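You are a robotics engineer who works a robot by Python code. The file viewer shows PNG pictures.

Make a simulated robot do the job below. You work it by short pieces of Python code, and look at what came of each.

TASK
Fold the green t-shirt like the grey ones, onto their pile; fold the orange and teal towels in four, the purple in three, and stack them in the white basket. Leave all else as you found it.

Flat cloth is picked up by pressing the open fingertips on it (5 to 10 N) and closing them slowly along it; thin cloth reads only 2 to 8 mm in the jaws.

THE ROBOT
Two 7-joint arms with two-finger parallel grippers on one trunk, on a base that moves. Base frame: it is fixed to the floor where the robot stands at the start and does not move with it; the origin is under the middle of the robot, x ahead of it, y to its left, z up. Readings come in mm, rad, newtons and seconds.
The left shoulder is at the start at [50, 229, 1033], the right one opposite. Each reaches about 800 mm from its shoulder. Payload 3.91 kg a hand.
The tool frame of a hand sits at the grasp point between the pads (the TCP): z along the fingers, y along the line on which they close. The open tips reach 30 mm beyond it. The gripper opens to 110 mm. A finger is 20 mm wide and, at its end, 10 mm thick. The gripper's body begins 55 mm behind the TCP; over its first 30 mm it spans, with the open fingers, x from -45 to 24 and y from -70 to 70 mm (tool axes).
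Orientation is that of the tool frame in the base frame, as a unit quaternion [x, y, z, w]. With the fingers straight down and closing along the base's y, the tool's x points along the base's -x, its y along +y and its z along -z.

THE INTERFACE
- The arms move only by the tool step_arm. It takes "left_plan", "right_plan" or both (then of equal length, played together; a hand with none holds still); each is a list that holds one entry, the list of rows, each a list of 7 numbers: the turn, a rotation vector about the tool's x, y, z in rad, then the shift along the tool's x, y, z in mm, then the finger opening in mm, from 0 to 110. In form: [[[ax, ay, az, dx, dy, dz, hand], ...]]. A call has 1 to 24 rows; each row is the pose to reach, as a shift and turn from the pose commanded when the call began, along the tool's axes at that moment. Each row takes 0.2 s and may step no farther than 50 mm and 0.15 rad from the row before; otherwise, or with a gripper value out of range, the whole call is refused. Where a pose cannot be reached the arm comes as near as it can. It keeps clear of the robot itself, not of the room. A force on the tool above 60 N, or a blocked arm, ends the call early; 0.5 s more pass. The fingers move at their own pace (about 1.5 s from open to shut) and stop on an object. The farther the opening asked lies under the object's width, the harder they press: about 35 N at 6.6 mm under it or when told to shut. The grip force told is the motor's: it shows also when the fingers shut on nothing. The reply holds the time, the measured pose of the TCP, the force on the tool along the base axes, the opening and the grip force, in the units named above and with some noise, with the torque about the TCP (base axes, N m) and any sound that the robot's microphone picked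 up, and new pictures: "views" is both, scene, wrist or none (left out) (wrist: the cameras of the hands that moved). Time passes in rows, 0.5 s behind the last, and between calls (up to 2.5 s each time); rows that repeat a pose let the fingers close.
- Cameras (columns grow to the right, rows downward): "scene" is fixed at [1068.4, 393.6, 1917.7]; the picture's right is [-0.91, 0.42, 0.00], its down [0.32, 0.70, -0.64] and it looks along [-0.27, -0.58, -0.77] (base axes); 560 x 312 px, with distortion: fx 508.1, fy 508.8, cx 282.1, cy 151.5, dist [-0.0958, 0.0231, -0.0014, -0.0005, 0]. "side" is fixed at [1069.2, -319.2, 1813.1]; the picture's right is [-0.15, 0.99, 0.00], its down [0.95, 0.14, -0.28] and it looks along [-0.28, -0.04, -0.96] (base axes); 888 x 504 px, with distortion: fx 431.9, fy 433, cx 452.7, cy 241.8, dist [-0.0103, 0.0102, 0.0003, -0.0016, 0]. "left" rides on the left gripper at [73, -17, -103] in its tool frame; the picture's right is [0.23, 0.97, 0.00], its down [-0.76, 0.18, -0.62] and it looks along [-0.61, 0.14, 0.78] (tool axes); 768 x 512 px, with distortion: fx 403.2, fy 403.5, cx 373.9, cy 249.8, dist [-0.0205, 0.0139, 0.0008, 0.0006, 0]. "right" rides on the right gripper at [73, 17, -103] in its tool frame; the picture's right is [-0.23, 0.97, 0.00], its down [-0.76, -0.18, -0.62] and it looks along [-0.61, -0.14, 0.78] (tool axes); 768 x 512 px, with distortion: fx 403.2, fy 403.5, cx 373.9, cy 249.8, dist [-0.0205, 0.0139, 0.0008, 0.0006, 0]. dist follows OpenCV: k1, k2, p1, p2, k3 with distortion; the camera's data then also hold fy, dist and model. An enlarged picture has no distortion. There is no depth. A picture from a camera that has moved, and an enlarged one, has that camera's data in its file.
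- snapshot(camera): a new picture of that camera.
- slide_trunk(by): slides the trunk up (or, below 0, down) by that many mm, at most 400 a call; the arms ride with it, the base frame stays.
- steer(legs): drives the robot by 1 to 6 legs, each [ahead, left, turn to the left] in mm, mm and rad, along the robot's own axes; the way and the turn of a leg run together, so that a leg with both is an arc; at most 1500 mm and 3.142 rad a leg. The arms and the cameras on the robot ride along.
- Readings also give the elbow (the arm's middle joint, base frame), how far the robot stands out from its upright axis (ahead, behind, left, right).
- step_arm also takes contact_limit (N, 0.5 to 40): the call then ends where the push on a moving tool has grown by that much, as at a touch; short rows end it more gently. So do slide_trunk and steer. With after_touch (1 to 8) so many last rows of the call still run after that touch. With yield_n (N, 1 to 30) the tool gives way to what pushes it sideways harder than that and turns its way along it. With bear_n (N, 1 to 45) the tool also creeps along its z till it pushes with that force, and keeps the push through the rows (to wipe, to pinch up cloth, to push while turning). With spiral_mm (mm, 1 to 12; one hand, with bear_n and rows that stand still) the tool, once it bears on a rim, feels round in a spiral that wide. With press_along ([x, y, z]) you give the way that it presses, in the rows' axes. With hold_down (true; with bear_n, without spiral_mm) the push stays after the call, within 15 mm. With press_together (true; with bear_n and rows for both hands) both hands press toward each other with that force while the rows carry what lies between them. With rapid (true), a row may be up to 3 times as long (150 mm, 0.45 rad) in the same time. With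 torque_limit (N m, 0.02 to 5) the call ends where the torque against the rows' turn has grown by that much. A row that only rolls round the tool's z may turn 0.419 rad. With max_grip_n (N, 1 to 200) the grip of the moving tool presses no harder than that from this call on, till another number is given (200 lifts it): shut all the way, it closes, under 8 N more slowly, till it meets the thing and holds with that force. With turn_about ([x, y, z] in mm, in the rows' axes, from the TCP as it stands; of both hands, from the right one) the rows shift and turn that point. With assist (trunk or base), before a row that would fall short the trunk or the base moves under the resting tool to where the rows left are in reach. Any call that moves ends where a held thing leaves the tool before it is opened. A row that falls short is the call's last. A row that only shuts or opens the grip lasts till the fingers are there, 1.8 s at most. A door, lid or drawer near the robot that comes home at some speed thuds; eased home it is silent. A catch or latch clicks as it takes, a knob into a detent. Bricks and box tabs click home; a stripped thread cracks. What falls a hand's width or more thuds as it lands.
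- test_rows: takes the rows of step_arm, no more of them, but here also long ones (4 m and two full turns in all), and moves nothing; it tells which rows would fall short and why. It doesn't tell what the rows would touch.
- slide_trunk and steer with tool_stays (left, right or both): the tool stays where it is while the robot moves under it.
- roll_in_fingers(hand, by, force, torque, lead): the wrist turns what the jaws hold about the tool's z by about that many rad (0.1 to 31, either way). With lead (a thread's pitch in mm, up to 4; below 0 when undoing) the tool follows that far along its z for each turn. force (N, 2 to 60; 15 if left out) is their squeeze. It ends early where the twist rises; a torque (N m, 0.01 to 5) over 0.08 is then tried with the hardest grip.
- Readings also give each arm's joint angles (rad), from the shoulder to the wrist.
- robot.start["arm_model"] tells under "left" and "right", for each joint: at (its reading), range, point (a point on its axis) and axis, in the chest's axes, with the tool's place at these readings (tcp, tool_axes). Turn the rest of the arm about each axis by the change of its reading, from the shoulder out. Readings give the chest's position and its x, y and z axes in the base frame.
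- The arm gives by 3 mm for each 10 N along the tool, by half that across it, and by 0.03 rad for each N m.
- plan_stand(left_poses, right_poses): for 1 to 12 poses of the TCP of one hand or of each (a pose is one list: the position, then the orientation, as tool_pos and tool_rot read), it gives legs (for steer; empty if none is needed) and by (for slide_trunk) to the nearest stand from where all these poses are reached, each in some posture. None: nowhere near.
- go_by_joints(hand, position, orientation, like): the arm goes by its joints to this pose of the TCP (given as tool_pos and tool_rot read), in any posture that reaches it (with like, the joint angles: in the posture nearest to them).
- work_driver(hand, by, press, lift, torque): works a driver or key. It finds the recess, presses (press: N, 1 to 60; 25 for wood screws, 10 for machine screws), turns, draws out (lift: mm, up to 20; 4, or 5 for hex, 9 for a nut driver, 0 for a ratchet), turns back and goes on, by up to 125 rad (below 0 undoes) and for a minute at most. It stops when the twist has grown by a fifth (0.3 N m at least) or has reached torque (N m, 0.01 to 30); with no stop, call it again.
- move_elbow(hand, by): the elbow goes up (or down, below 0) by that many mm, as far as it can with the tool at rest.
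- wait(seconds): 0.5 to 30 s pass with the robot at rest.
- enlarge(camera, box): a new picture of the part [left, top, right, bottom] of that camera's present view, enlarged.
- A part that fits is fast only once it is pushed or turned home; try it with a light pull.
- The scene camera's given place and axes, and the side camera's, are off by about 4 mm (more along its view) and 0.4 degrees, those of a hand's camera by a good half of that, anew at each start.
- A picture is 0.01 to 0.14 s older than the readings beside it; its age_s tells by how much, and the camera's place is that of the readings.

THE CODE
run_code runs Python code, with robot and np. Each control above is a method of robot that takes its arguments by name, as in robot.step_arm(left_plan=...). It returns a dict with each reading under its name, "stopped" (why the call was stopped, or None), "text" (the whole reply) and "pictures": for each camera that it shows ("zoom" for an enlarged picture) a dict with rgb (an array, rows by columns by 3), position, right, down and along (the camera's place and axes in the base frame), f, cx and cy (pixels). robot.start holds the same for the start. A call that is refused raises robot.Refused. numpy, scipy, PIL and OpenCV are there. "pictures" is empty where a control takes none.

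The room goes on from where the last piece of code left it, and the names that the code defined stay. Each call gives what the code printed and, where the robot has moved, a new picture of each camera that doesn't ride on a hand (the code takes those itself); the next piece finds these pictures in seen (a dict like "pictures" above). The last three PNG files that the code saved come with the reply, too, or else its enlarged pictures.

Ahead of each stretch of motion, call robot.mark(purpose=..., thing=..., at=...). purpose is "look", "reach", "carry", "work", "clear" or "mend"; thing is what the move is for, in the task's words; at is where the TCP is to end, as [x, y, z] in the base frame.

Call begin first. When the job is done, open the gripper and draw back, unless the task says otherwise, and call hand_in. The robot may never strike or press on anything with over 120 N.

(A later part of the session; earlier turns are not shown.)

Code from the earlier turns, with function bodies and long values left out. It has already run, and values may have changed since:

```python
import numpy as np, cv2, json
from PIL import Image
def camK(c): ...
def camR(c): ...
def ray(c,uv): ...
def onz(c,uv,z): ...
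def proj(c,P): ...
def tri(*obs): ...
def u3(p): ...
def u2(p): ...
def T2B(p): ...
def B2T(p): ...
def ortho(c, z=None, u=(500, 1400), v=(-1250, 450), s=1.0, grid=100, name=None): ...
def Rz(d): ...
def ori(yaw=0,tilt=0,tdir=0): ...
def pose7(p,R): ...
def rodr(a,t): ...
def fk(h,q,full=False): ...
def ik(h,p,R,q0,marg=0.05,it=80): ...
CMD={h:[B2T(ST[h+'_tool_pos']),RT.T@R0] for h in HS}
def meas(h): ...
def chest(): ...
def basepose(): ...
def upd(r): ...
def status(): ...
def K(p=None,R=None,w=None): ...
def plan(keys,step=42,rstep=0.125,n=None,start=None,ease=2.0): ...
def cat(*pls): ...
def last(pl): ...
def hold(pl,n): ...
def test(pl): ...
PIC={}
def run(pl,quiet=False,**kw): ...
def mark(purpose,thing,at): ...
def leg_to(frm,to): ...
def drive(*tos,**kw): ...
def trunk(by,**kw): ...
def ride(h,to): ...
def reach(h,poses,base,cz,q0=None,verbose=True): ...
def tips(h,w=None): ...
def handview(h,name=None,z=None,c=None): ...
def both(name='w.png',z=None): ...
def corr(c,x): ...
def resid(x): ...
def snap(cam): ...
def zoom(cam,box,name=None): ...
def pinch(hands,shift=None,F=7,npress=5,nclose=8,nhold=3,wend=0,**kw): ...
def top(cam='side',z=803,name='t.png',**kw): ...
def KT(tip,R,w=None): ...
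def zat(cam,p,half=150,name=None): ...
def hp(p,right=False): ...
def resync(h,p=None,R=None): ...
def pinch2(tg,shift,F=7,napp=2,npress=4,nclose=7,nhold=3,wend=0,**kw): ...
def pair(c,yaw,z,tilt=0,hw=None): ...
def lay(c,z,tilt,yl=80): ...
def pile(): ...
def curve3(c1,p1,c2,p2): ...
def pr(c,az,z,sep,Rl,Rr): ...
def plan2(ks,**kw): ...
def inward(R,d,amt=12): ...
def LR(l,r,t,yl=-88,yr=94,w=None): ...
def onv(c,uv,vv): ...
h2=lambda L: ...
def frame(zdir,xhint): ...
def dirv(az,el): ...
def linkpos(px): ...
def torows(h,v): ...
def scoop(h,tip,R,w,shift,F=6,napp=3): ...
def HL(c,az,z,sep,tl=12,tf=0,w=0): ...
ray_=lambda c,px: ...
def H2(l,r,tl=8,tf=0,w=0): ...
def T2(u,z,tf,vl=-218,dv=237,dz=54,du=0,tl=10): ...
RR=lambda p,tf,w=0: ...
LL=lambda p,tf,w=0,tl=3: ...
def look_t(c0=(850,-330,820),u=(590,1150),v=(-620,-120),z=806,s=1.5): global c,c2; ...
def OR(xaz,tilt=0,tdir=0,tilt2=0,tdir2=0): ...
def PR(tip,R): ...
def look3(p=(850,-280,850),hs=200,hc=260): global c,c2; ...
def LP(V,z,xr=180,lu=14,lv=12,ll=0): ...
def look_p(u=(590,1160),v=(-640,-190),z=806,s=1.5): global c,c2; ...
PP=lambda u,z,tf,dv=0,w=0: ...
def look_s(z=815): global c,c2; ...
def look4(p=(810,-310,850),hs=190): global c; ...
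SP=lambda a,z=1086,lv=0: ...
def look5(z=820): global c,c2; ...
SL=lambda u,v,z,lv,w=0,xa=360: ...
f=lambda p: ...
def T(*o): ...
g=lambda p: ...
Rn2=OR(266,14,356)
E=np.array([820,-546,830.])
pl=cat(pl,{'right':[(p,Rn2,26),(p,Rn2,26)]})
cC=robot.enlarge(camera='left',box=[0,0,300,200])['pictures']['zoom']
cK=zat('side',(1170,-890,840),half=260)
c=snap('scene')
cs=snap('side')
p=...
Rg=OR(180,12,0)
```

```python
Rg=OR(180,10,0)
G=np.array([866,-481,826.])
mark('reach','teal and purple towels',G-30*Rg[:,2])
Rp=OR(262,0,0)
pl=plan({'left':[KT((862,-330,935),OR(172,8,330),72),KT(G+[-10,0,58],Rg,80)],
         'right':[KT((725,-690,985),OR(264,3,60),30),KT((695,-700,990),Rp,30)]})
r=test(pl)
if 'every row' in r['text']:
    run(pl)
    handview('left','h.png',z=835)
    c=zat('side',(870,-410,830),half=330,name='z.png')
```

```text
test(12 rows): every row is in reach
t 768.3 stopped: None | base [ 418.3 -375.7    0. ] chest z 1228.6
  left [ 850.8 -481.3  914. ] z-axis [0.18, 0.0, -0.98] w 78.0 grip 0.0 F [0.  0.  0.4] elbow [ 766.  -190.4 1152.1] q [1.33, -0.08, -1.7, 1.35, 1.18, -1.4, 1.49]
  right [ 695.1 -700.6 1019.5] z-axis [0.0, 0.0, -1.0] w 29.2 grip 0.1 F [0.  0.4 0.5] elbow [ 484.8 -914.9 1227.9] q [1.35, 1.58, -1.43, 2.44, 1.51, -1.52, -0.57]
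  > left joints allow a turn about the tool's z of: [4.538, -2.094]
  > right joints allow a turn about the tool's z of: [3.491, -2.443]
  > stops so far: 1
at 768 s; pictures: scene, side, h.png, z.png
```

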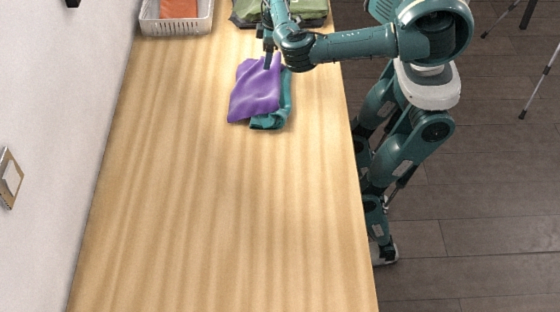

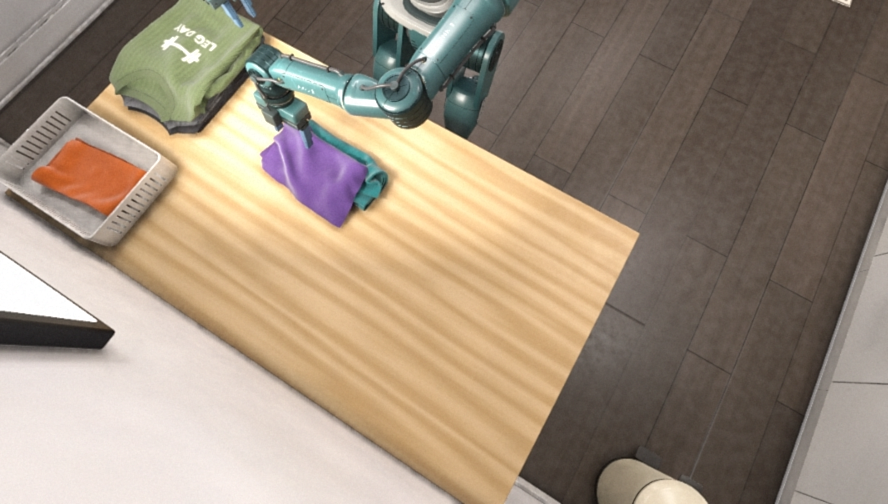

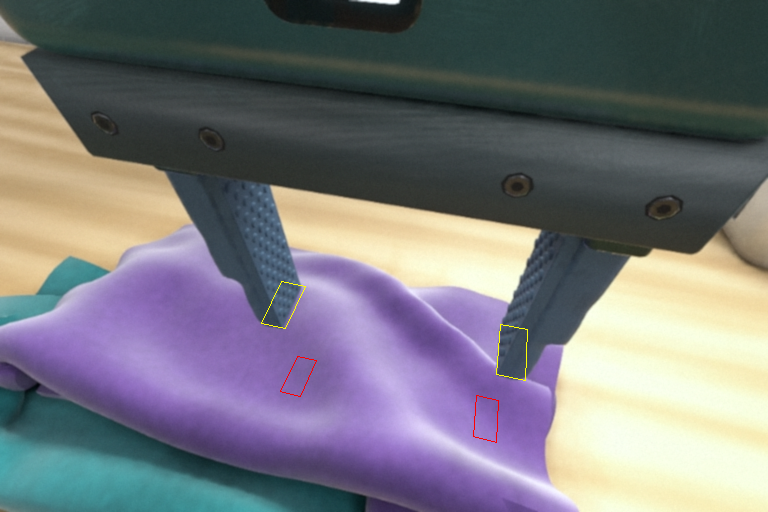

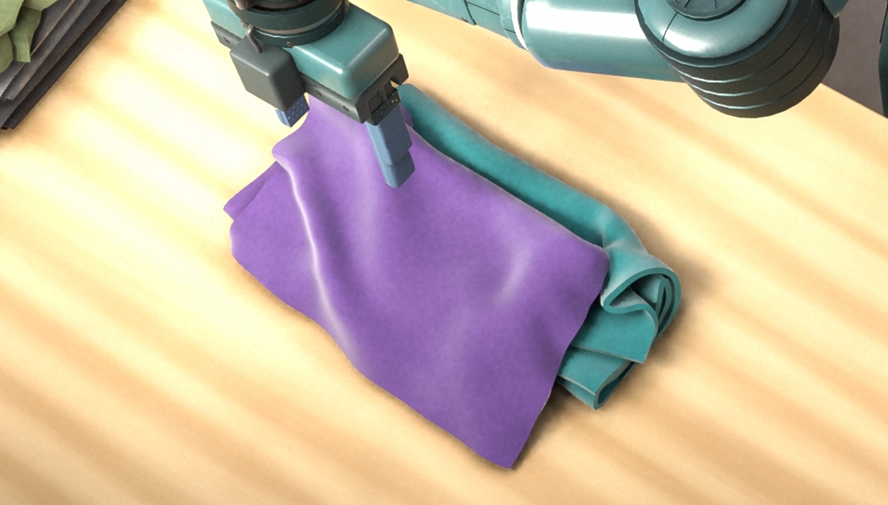

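```python
G=np.array([866,-476,826.]); p=G-30*Rg[:,2]; p0=CMD['left'][0]
rows=[(p0+(p-p0)*k/3,Rg,80) for k in (1,2,3)]+[(p,Rg,80)]*4
for w in (73,66,59,52,45,38,31,24,14,0,0,0):
    rows.append((p+[0,min(24,(80-w)/2),0],Rg,w))
r=run({'left':rows},bear_n=9,max_grip_n=200)
print(r['text'][:600])
handview('left','h.png',z=820)
c=zat('side',(870,-410,830),half=330,name='z.png'); c2=zat('scene',(870,-430,830),half=250,name='b.png')
```

```text
t 772.5 stopped: None | base [ 417.7 -375.7    0. ] chest z 1228.5
  left [ 861.  -455.1  855.1] z-axis [0.18, -0.01, -0.98] w 25.2 grip 33.3 F [ 0.6 -2.9  9.1] elbow [ 758.3 -171.9 1118.9] q [1.22, -0.02, -1.74, 1.31, 1.08, -1.29, 1.44]
  right [ 694.8 -700.8 1019.6] z-axis [-0.0, 0.0, -1.0] w 29.2 grip 0.1 F [-0.1  0.4  0.7] elbow [ 484.8 -914.9 1227.9] q [1.35, 1.58, -1.43, 2.44, 1.51, -1.51, -0.57]
  > left joints allow a turn about the tool's z of: [4.538, -2.094]
  > stops so far: 1
time_s: 772.5
left_tool_pos: [620.0, -751.0, 855.1]
left_tool_rot: [0.197, 0.976, -0.021, 0.088]
left_ft_force: [-0.6, -2.9, 9.1]
left_mean force: [-0.79, -3.0, 9.23]
left_ft_torque: [-0.09, 0.08, -0.09]
left_width: 25.2
left_grip_force: 33.3
left_joint angles: [1.222, -0.017, -1.745, 1.311, 1.082, -1.293, 1.438]
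left_elbow: [634.0, -450.1, 1118.9]
right_tool_pos: [372.1, -914.0, 1019.6]
right_tool_rot: [-0.495, 0.869, 0.001, 0.001]
right_ft_force: [0.1, 0.4, 0.7]
right_mean force: [0.21, 0.37, 0.66]
right_ft_torque: [-0.04, 0.02, 0.0]
right_width: 29.2
right_grip_force: 0.1
right_joint angles
at 773 s; pictures: scene, side, h.png, z.png, b.png
```

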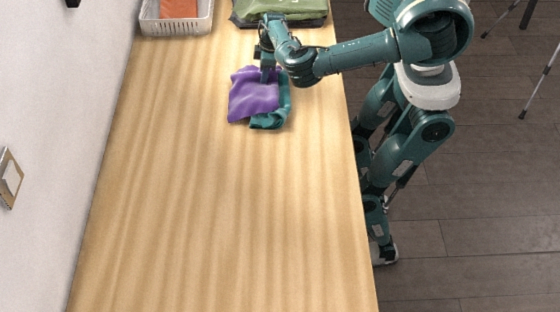

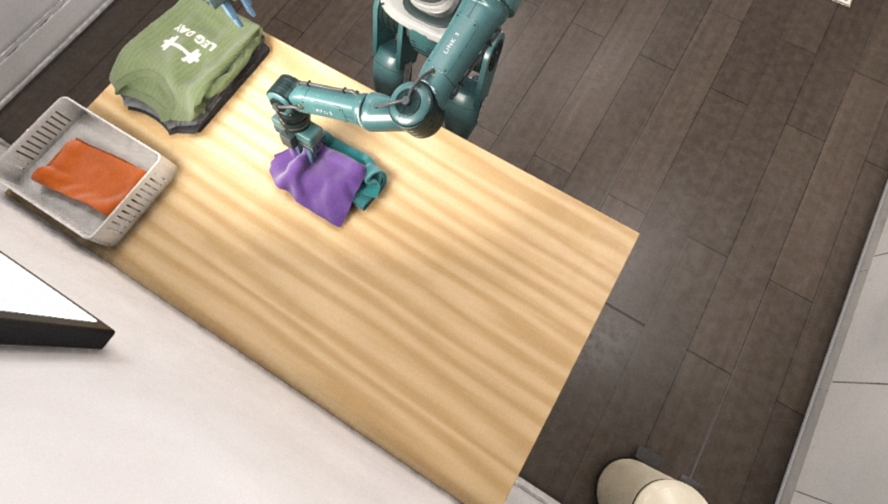

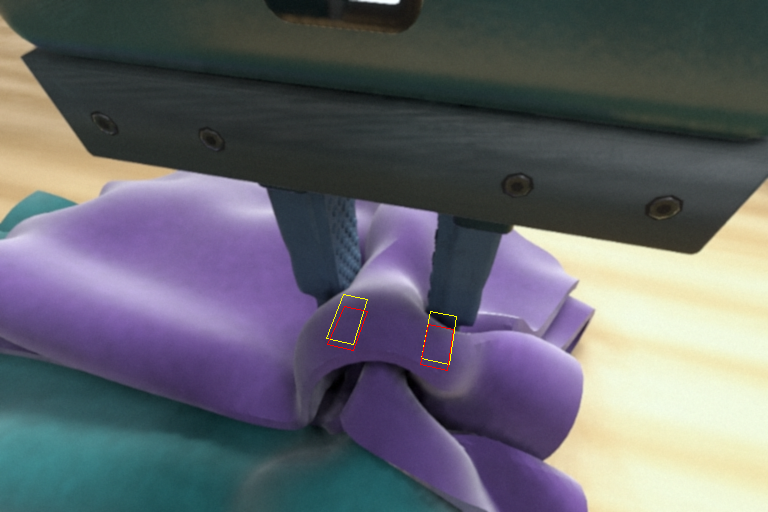

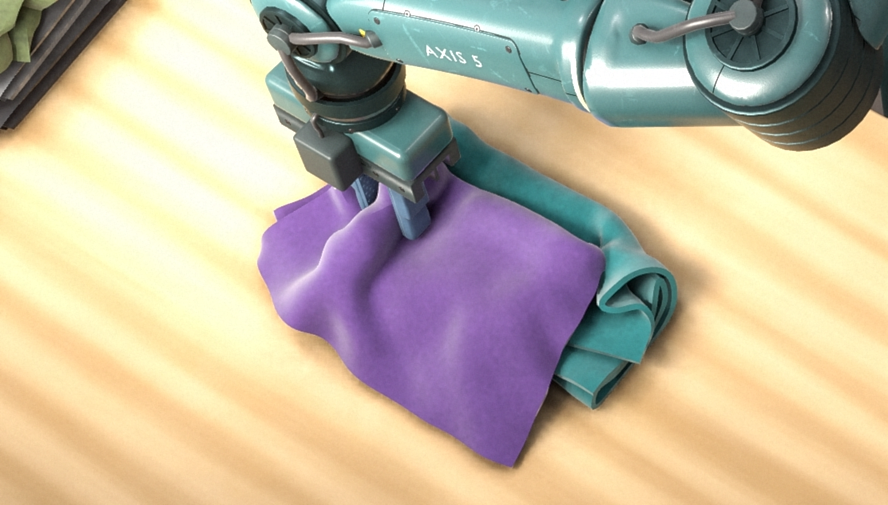

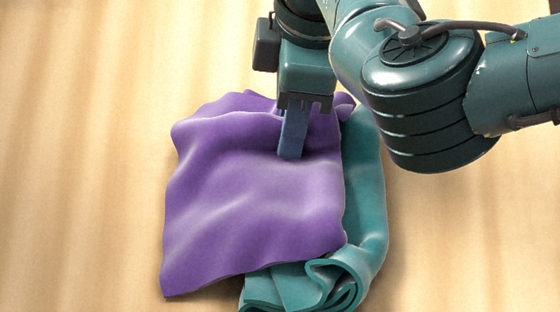

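```python
mark('carry','teal and purple towels',(860,-450,910))
tp=CMD['left'][0]+30*Rg[:,2]
r=run(plan({'left':[KT(tp+[0,5,50],Rg,0)]},n=4),max_grip_n=200)
handview('left','h.png',z=820)
c=zat('side',(870,-410,830),half=330,name='z.png'); c2=zat('scene',(870,-430,830),half=250,name='b.png')
```

```text
t 773.7 stopped: None | base [ 418.5 -375.6    0. ] chest z 1228.6
  left [ 861.8 -446.6  900.5] z-axis [0.18, 0.0, -0.98] w 24.5 grip 31.9 F [-0.   0.3 -0.5] elbow [ 765.8 -157.9 1140. ] q [1.29, 0.03, -1.69, 1.42, 1.13, -1.39, 1.45]
  right [ 695.3 -700.7 1019.7] z-axis [-0.0, 0.0, -1.0] w 29.2 grip 0.1 F [0.1 0.5 0.7] elbow [ 484.8 -914.9 1227.9] q [1.35, 1.58, -1.43, 2.44, 1.51, -1.52, -0.57]
  > left joints allow a turn about the tool's z of: [4.538, -2.269]
  > stops so far: 1
at 774 s; pictures: scene, side, h.png, z.png, b.png
```

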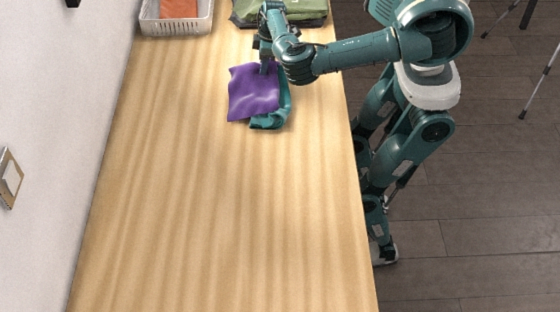

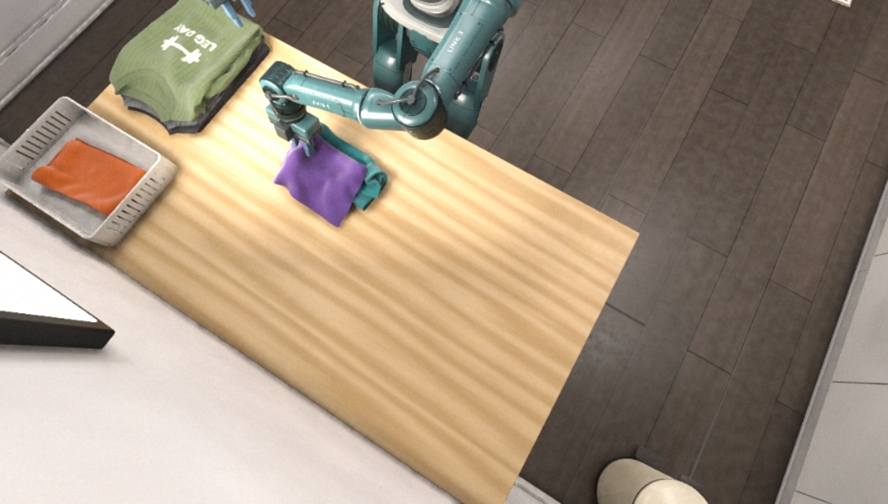

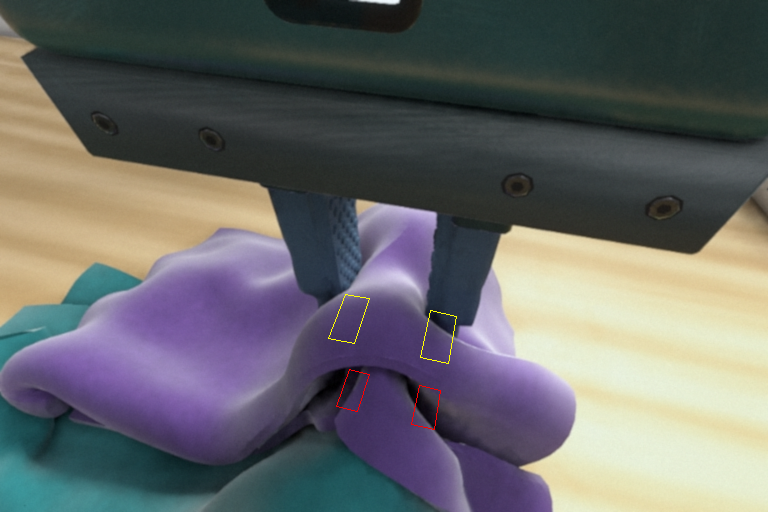

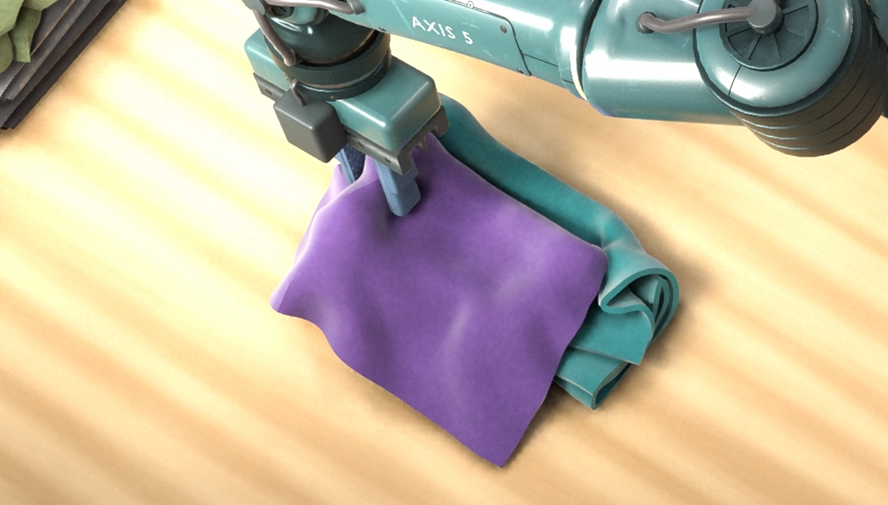

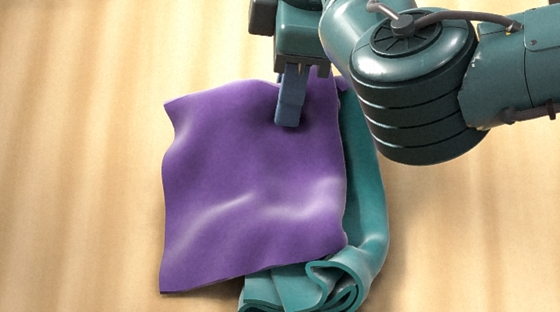

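```python
handview('right','h.png')
c=PIC['right']; uv=np.ravel(proj(c,T2B((850,-510,830)))); print(uv)
x0=int(np.clip(uv[0]-120,0,768-240)); y0=int(np.clip(uv[1]-80,0,512-160))
cC=robot.enlarge(camera='right',box=[x0,y0,x0+240,y0+160])['pictures']['zoom']
Image.fromarray(np.ascontiguousarray(cC['rgb'][::-1,::-1])).save('c.png')
```

```text
[302. 305.]
at 774 s; pictures: h.png, c.png
```

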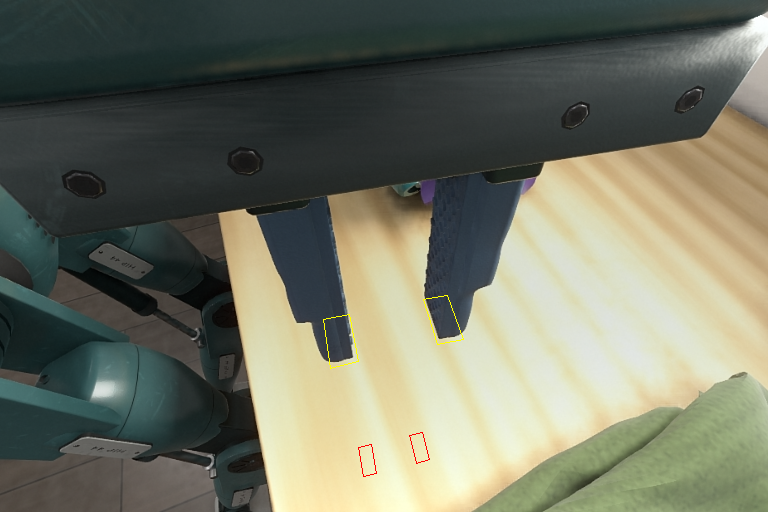

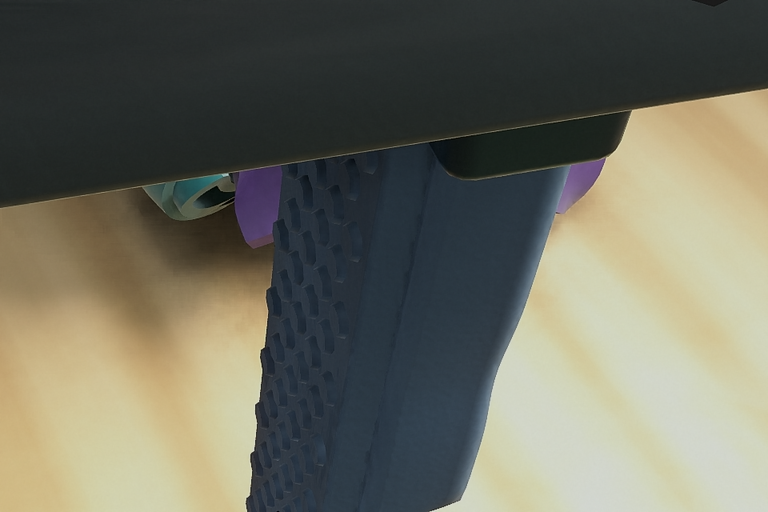

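```python
mark('look','teal and purple towels',(770,-690,965))
tp=CMD['left'][0]+30*Rg[:,2]
Rl=OR(255,36,72)
pl=plan({'left':[KT(tp+[0,14,60],Rg,0)],'right':[K((770,-690,965),Rl,60)]})
r=test(pl)
if 'every row' in r['text']:
    run(pl,max_grip_n=200)
    both('w.png')
    c=PIC['right']; uv=np.ravel(proj(c,T2B((850,-460,880)))); print(uv)
    x0=int(np.clip(uv[0]-180,0,768-360)); y0=int(np.clip(uv[1]-120,0,512-240))
    cC=robot.enlarge(camera='right',box=[x0,y0,x0+360,y0+240])['pictures']['zoom']
    Image.fromarray(np.ascontiguousarray(cC['rgb'][::-1,::-1])).save('c.png')
    c=zat('side',(870,-410,850),half=330,name='z.png')
```

```text
test(8 rows): every row is in reach
t 775.7 stopped: None | base [ 418.5 -375.7    0. ] chest z 1229.1
  left [ 861.5 -433.1  960.5] z-axis [0.18, 0.0, -0.98] w 24.5 grip 32.4 F [-0.1  0.3 -0.7] elbow [ 773.5 -138.4 1171. ] q [1.39, 0.09, -1.62, 1.53, 1.21, -1.48, 1.47]
  right [ 770.1 -690.6  964.1] z-axis [0.17, 0.56, -0.81] w 58.3 grip 0.1 F [-0.2  0.3  0.6] elbow [ 480.5 -914.6 1223.9] q [1.2, 1.59, -1.59, 2.06, 1.97, -0.83, -1.12]
  > left joints allow a turn about the tool's z of: [4.538, -2.094]
  > right joints allow a turn about the tool's z of: [4.014, -1.745]
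  > stops so far: 1
[395.5 224.3]
at 776 s; pictures: scene, side, w.png, c.png, z.png
```

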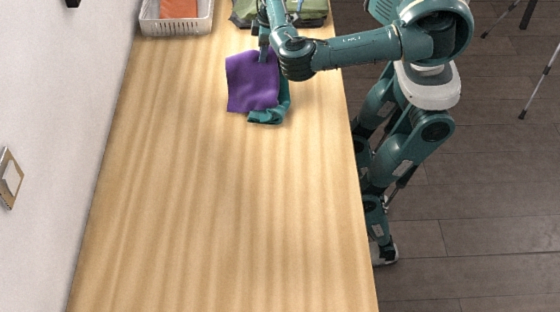

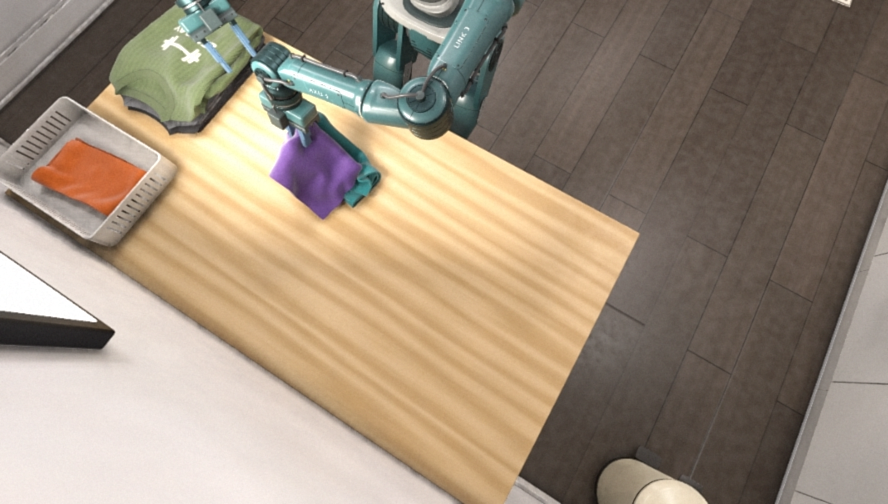

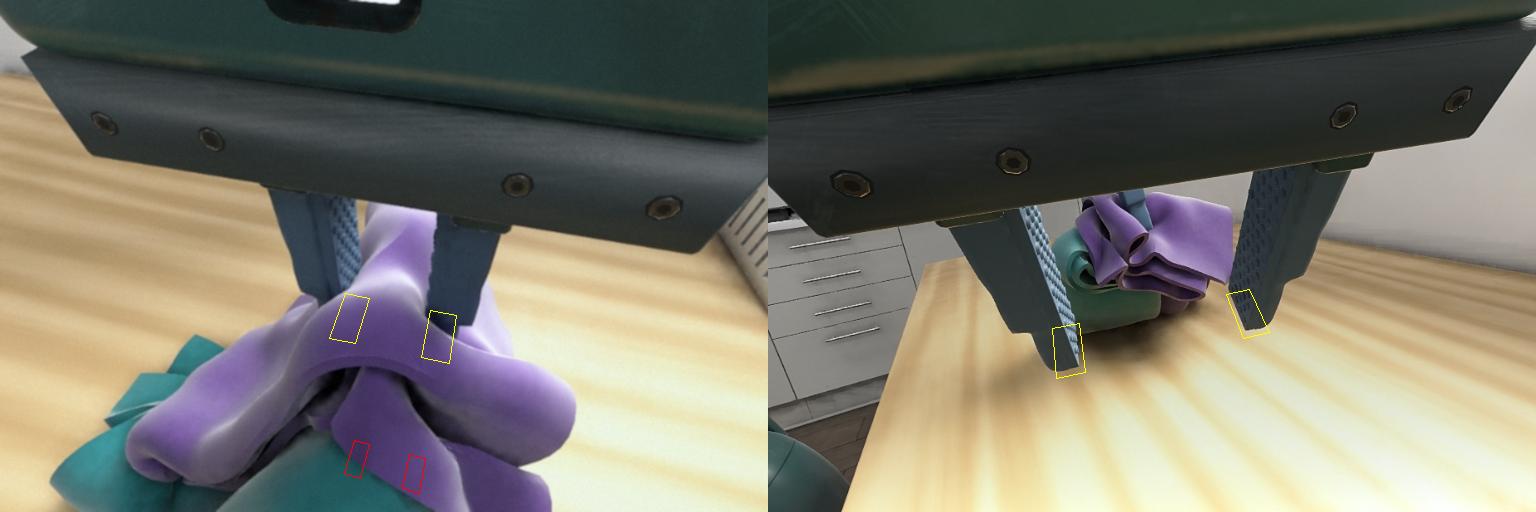

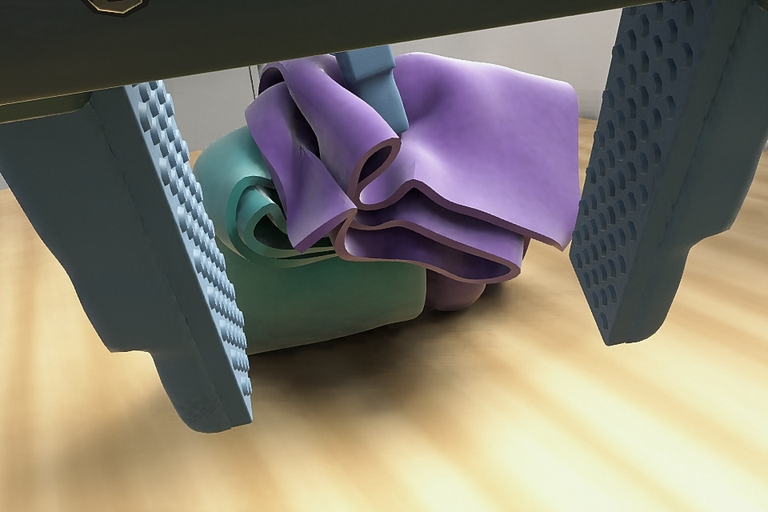

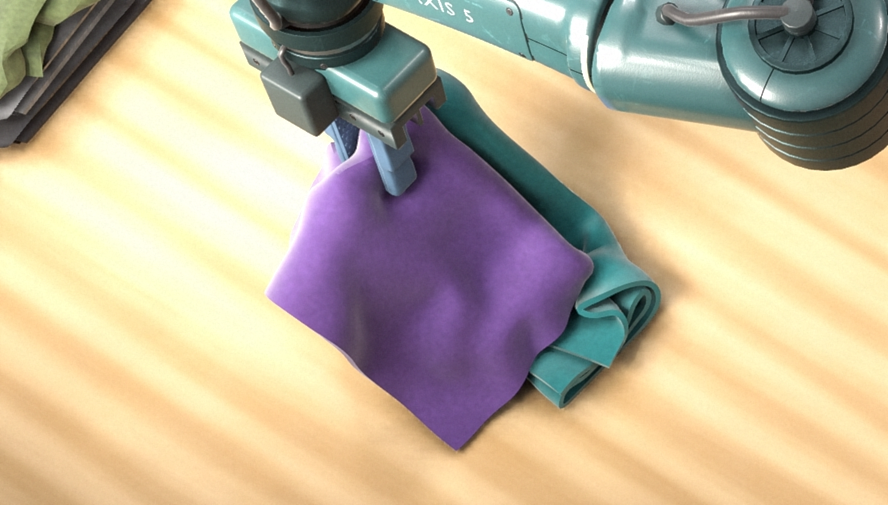

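```python
mark('carry','teal and purple towels',(985,-405,1140))
pl=plan({'left':[KT((868,-400,1010),Rg,0),KT((900,-395,1075),Rg,0),KT((990,-405,1112),Rg,0)]},step=34)
r=test(pl)
if 'every row' in r['text']:
    run(pl,max_grip_n=200)
    both('w.png')
    cA=zat('side',(990,-400,1010),half=300,name='z.png'); cB=zat('scene',(990,-400,1010),half=300,name='b.png')
```

```text
test(10 rows): every row is in reach
t 778.6 stopped: None | base [ 418.4 -375.5    0. ] chest z 1229.1
  left [ 984.1 -405.7 1142.1] z-axis [0.18, 0.0, -0.98] w 24.5 grip 32.3 F [-0.1  0.2 -1. ] elbow [ 775.4 -168.9 1271. ] q [1.7, -0.01, -1.42, 0.98, 1.44, -1.67, 0.98]
  right [ 770.6 -690.5  965. ] z-axis [0.18, 0.56, -0.81] w 58.3 grip 0.1 F [-0.   0.5  0.7] elbow [ 480.5 -914.6 1223.9] q [1.2, 1.59, -1.59, 2.06, 1.97, -0.83, -1.12]
  > left joints allow a turn about the tool's z of: [3.84, -2.094]
  > stops so far: 1
at 780 s; pictures: scene, side, w.png, z.png, b.png
```

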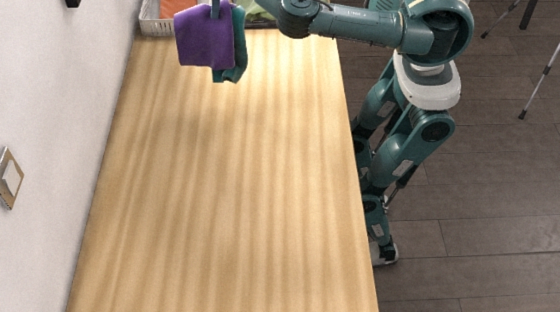

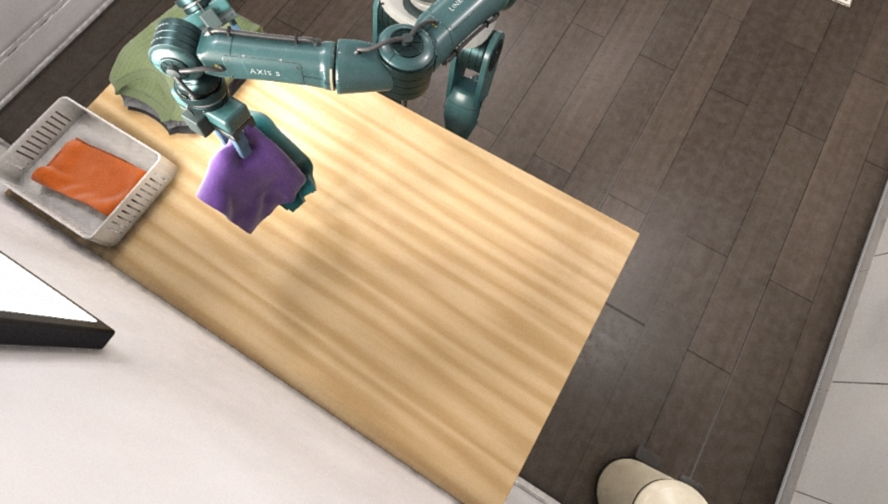

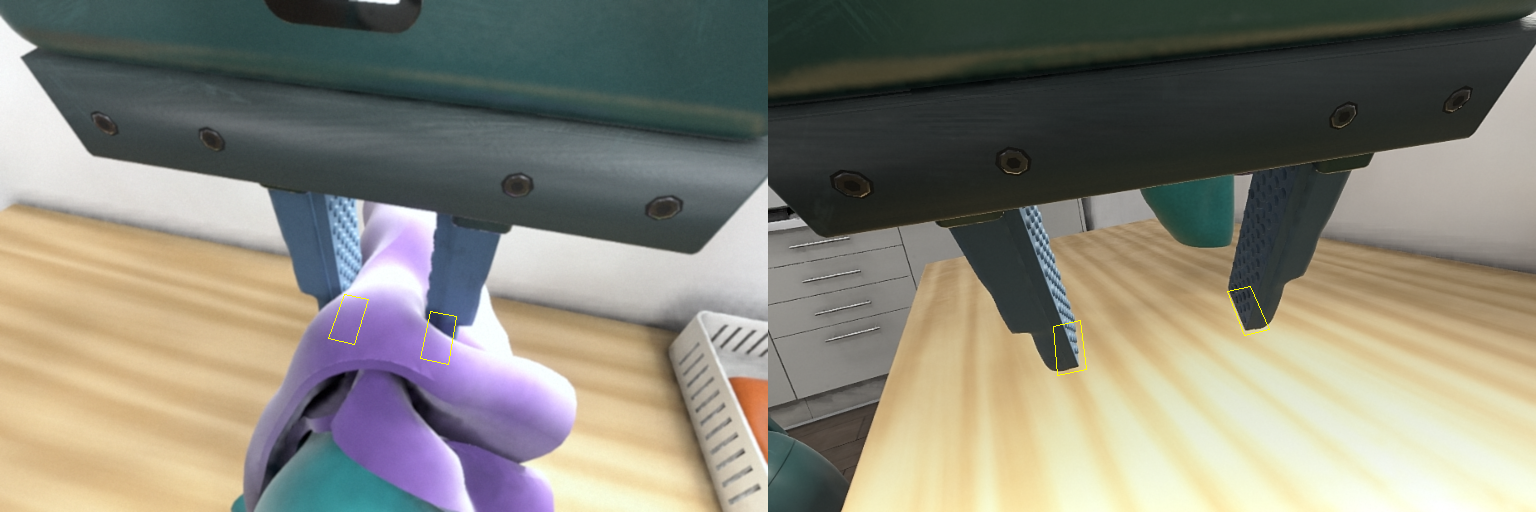

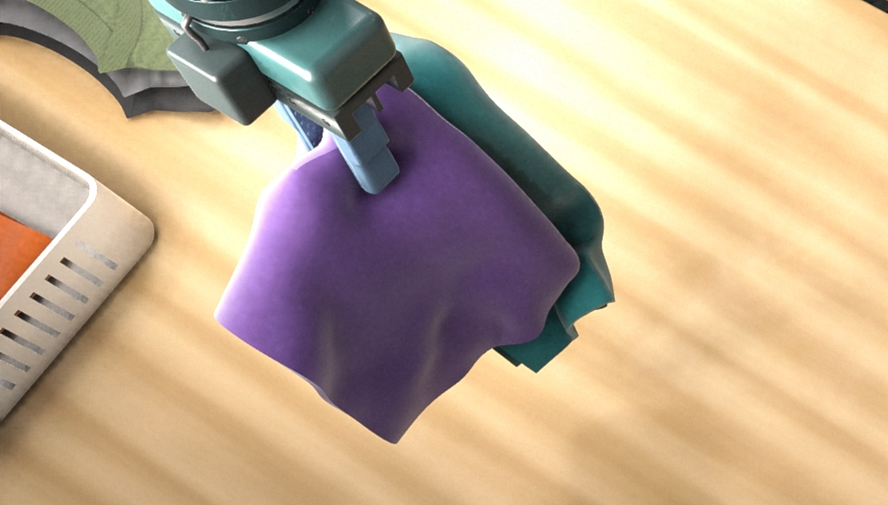

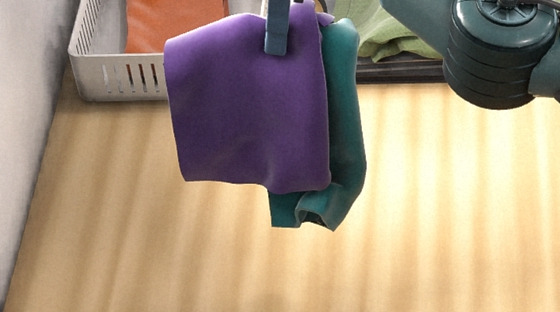

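```python
print('purple far corner',T((cA,(395,443)),(cB,(186,180))))
print('purple near corner',T((cA,(579,268)),(cB,(330,185))))
print('purple top far',T((cA,(215,317)),(cB,(165,42))))
print('teal a',T((cA,(537,372)),(cB,(273,227))))
print('teal b',T((cA,(614,301)),(cB,(333,231))))
cR=PIC['right']
print('teal low from right cam',[np.round(B2T(onz(cR,hp(p,True),z))) for p,z in (((1230,245),920),((1230,245),910),((1175,240),920))])
for P in ((1020,-400,920),(1020,-400,910),(1020,-420,920),(940,-400,920)):
    print(P,np.round(np.array(f(np.ravel(proj(cR,T2B(P)))))+[768,0]))
print(np.round(tips('left').mean((0,1))))
```

```text
purple far corner (array([1100., -382.,  954.]), [0.8, 0.8])
purple near corner (array([ 944., -347.,  969.]), [3.7, 3.7])
purple top far (array([1098., -416., 1108.]), [2.1, 2.1])
teal a (array([1010., -362.,  901.]), [0.7, 0.7])
teal b (array([ 943., -343.,  910.]), [0.7, 0.7])
teal low from right cam [array([ 910., -527.,  920.]), array([ 932., -495.,  910.]), array([ 887., -472.,  920.])]
(1020, -400, 920) [1243.  210.]
(1020, -400, 910) [1244.  218.]
(1020, -420, 920) [1254.  211.]
(940, -400, 920) [1187.  221.]
[ 989. -406. 1113.]
at 780 s; pictures: none, as the robot has not moved
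```

```python
mark('carry','teal and purple towels',(1170,-945,882))
r=drive((360,-650,-28),(397,-815,-59),tool_stays='left')
print(r['text'][-300:])
cA=zat('side',(990,-400,1010),half=300,name='z.png'); cB=zat('scene',(990,-400,1010),half=300,name='b.png')
```

```text
t 792.2 stopped: None | base [ 398.3 -813.7  -59.2] chest z 1229.3
  left [ 986.9 -411.3 1142.2] z-axis [0.17, -0.0, -0.98] w 24.5 grip 31.9 F [ 0.1  0.1 -0.8] elbow [ 679.4 -435.2 1208.1] q [1.69, 2.48, -1.21, 1.48, 1.43, -1.82, -0.02]
  right [  307.7 -1277.3   964.6] z-axis [0.57, 0.13, -0.81] w 58.3 grip 0.0 F [ 0.1 -0.1  0.3] elbow [  -33.1 -1143.8  1223.7] q [1.2, 1.59, -1.59, 2.06, 1.97, -0.83, -1.12]
  > stops so far: 1
470.1, -1043.2, 1223.7]
trunk travel left (down, up): [-449.0, 54.0]
robot x, y, heading: [56.0, -903.3, -1.427]
stands out: [400.0, 300.0, 750.0, 600.0]
chest position: [55.0, -904.3, 1229.3]
chest axes: [[0.1421, -0.9898, -0.0002], [0.9898, 0.1421, 0.0003], [-0.0003, -0.0003, 1.0]]
stops so far: 1
at 793 s; pictures: scene, side, z.png, b.png
```

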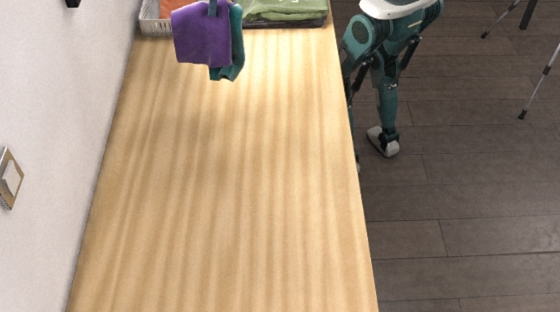

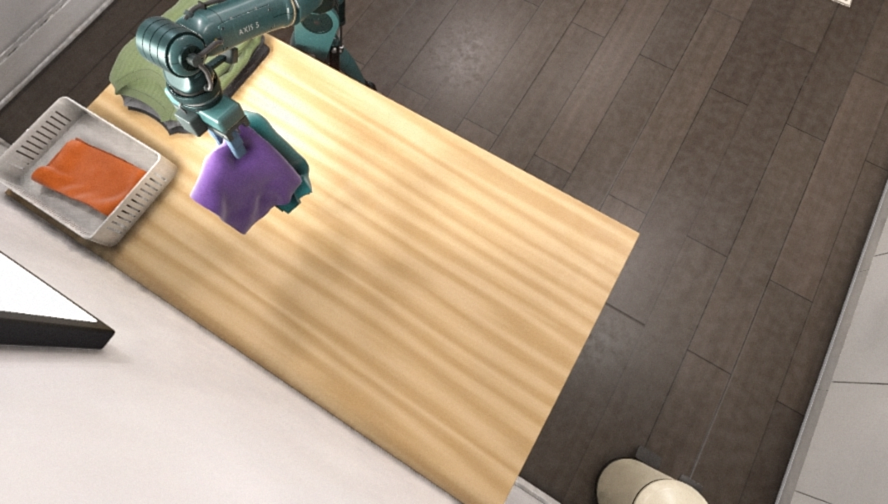

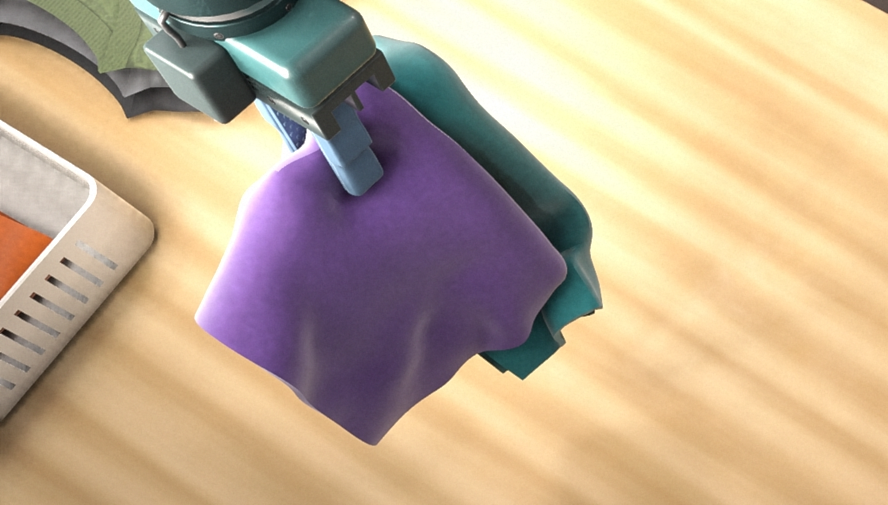

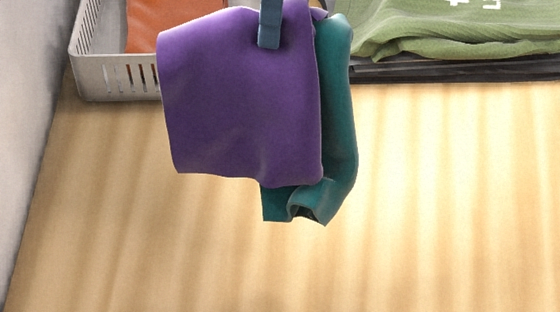

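```python
print('purple far corner',T((cA,(374,445)),(cB,(178,173))))
print('teal a',T((cA,(523,379)),(cB,(263,221))))
print('teal b',T((cA,(603,308)),(cB,(325,225))))
print('finger',T((cA,(357,194)),(cB,(268,48))))
print(np.round(tips('left')))
U=1170
ks=[KT((1120,-560,1075),Rg,0),KT((U,-690,1042),Rg,0),KT((U,-770,1015),Rg,0),KT((U,-840,975),Rg,0),KT((U,-900,935),Rg,0),KT((U,-948,895),Rg,0),KT((U,-965,850),Rg,0)]
r=test(plan({'left':ks}))
```

```text
purple far corner (array([1108., -390.,  958.]), [0.2, 0.2])
teal a (array([1020., -362.,  911.]), [0.5, 0.5])
teal b (array([ 951., -342.,  919.]), [1.6, 1.6])
finger (array([ 998., -404., 1103.]), [3.0, 3.0])
[[[1002. -424. 1114.]
  [ 982. -424. 1111.]
  [ 982. -434. 1111.]
  [1002. -434. 1114.]]

 [[1002. -399. 1114.]
  [ 982. -399. 1111.]
  [ 982. -389. 1111.]
  [1002. -389. 1114.]]]
test(19 rows): every row is in reach
at 793 s; pictures: scene, side
```

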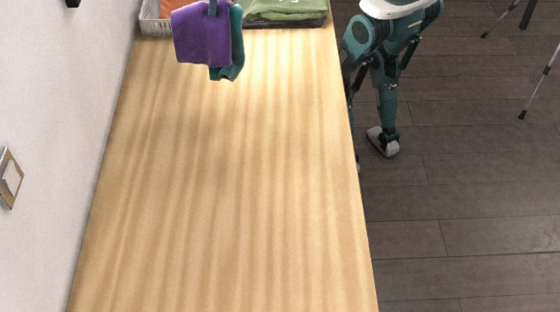

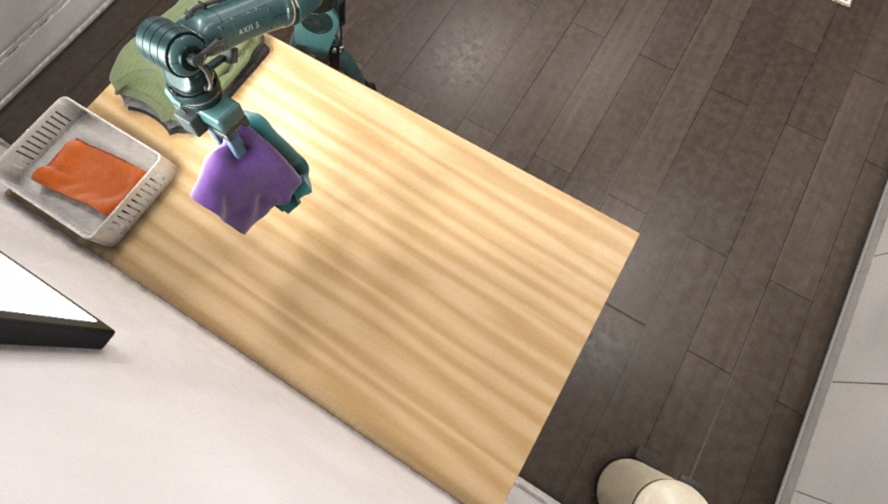

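```python
U=1167
ks=[KT((1120,-550,1078),Rg,0),KT((U,-680,1046),Rg,0),KT((U,-770,1017),Rg,0),KT((U,-845,975),Rg,0)]
r=run(plan({'left':ks},step=32),max_grip_n=200)
cA=zat('side',(1170,-800,900),half=300,name='z.png'); cB=zat('scene',(1170,-750,860),half=260,name='b.png'); handview('left','h.png')
```

```text
t 797.1 stopped: None | base [ 398.6 -813.3  -59.2] chest z 1228.9
  left [1158.2 -845.8 1004.1] z-axis [0.18, 0.0, -0.98] w 24.5 grip 31.8 F [ 0.1  0.6 -0.4] elbow [ 913.3 -634.9 1222.9] q [1.49, 1.44, -1.6, 1.26, 1.45, -1.35, 0.87]
  right [  308.1 -1277.    964.8] z-axis [0.57, 0.13, -0.81] w 58.3 grip 0.0 F [ 0.2 -0.   0.5] elbow [  -33.1 -1143.8  1223.7] q [1.2, 1.59, -1.59, 2.06, 1.97, -0.83, -1.12]
  > left joints allow a turn about the tool's z of: [3.84, -2.094]
  > stops so far: 1
at 797 s; pictures: scene, side, z.png, b.png, h.png
```

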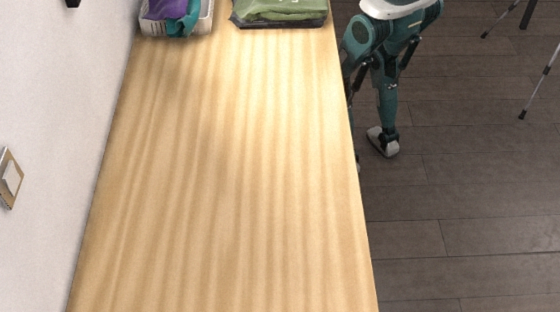

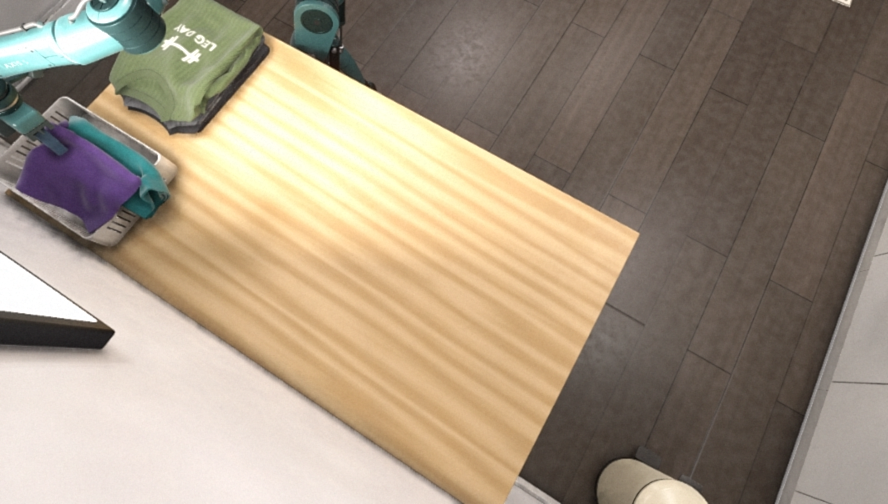

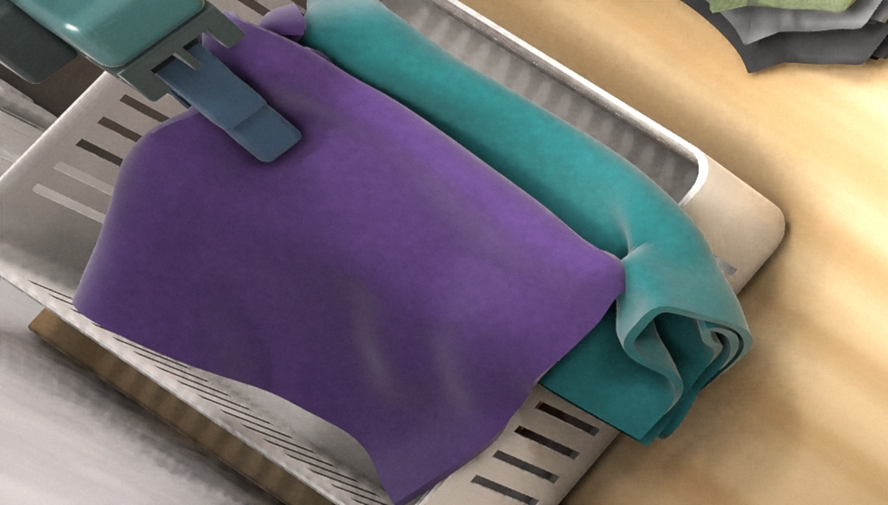

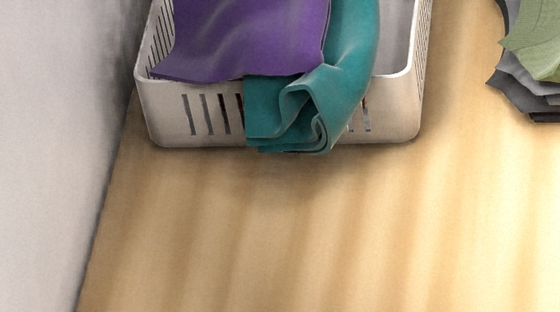

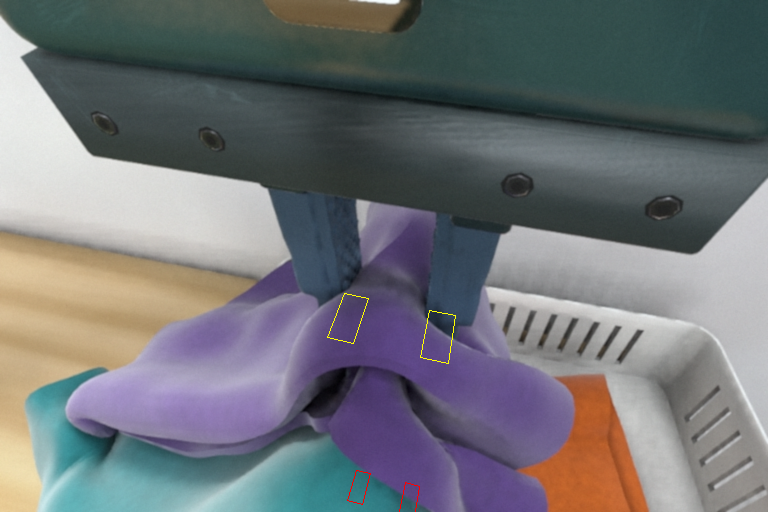

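```python
U=1165
Rg1=OR(180,10,0,12,270); Rg2=OR(180,10,0,25,270)
ks=[KT((U,-895,940),Rg1,0),KT((U,-930,908),Rg2,0)]
r=run(plan({'left':ks},step=20),max_grip_n=200)
cA=zat('side',(1170,-860,870),half=300,name='z.png'); cB=zat('scene',(1170,-750,860),half=260,name='b.png'); handview('left','h.png')
```

```text
t 799.5 stopped: None | base [ 398.5 -813.3  -59.2] chest z 1230.4
  left [1160.  -917.7  934.4] z-axis [0.16, -0.42, -0.89] w 22.1 grip 31.0 F [-0.1  0.6 -0.6] elbow [ 917.8 -651.1 1206.9] q [1.29, 1.37, -1.66, 1.15, 1.92, -0.81, 0.65]
  right [  308.  -1277.    964.8] z-axis [0.57, 0.13, -0.81] w 58.3 grip 0.1 F [0.1 0.2 0.5] elbow [  -33.2 -1143.5  1225.1] q [1.19, 1.59, -1.59, 2.06, 1.97, -0.83, -1.12]
  > left joints allow a turn about the tool's z of: [3.665, -2.269]
  > stops so far: 1
at 800 s; pictures: scene, side, z.png, b.png, h.png
```

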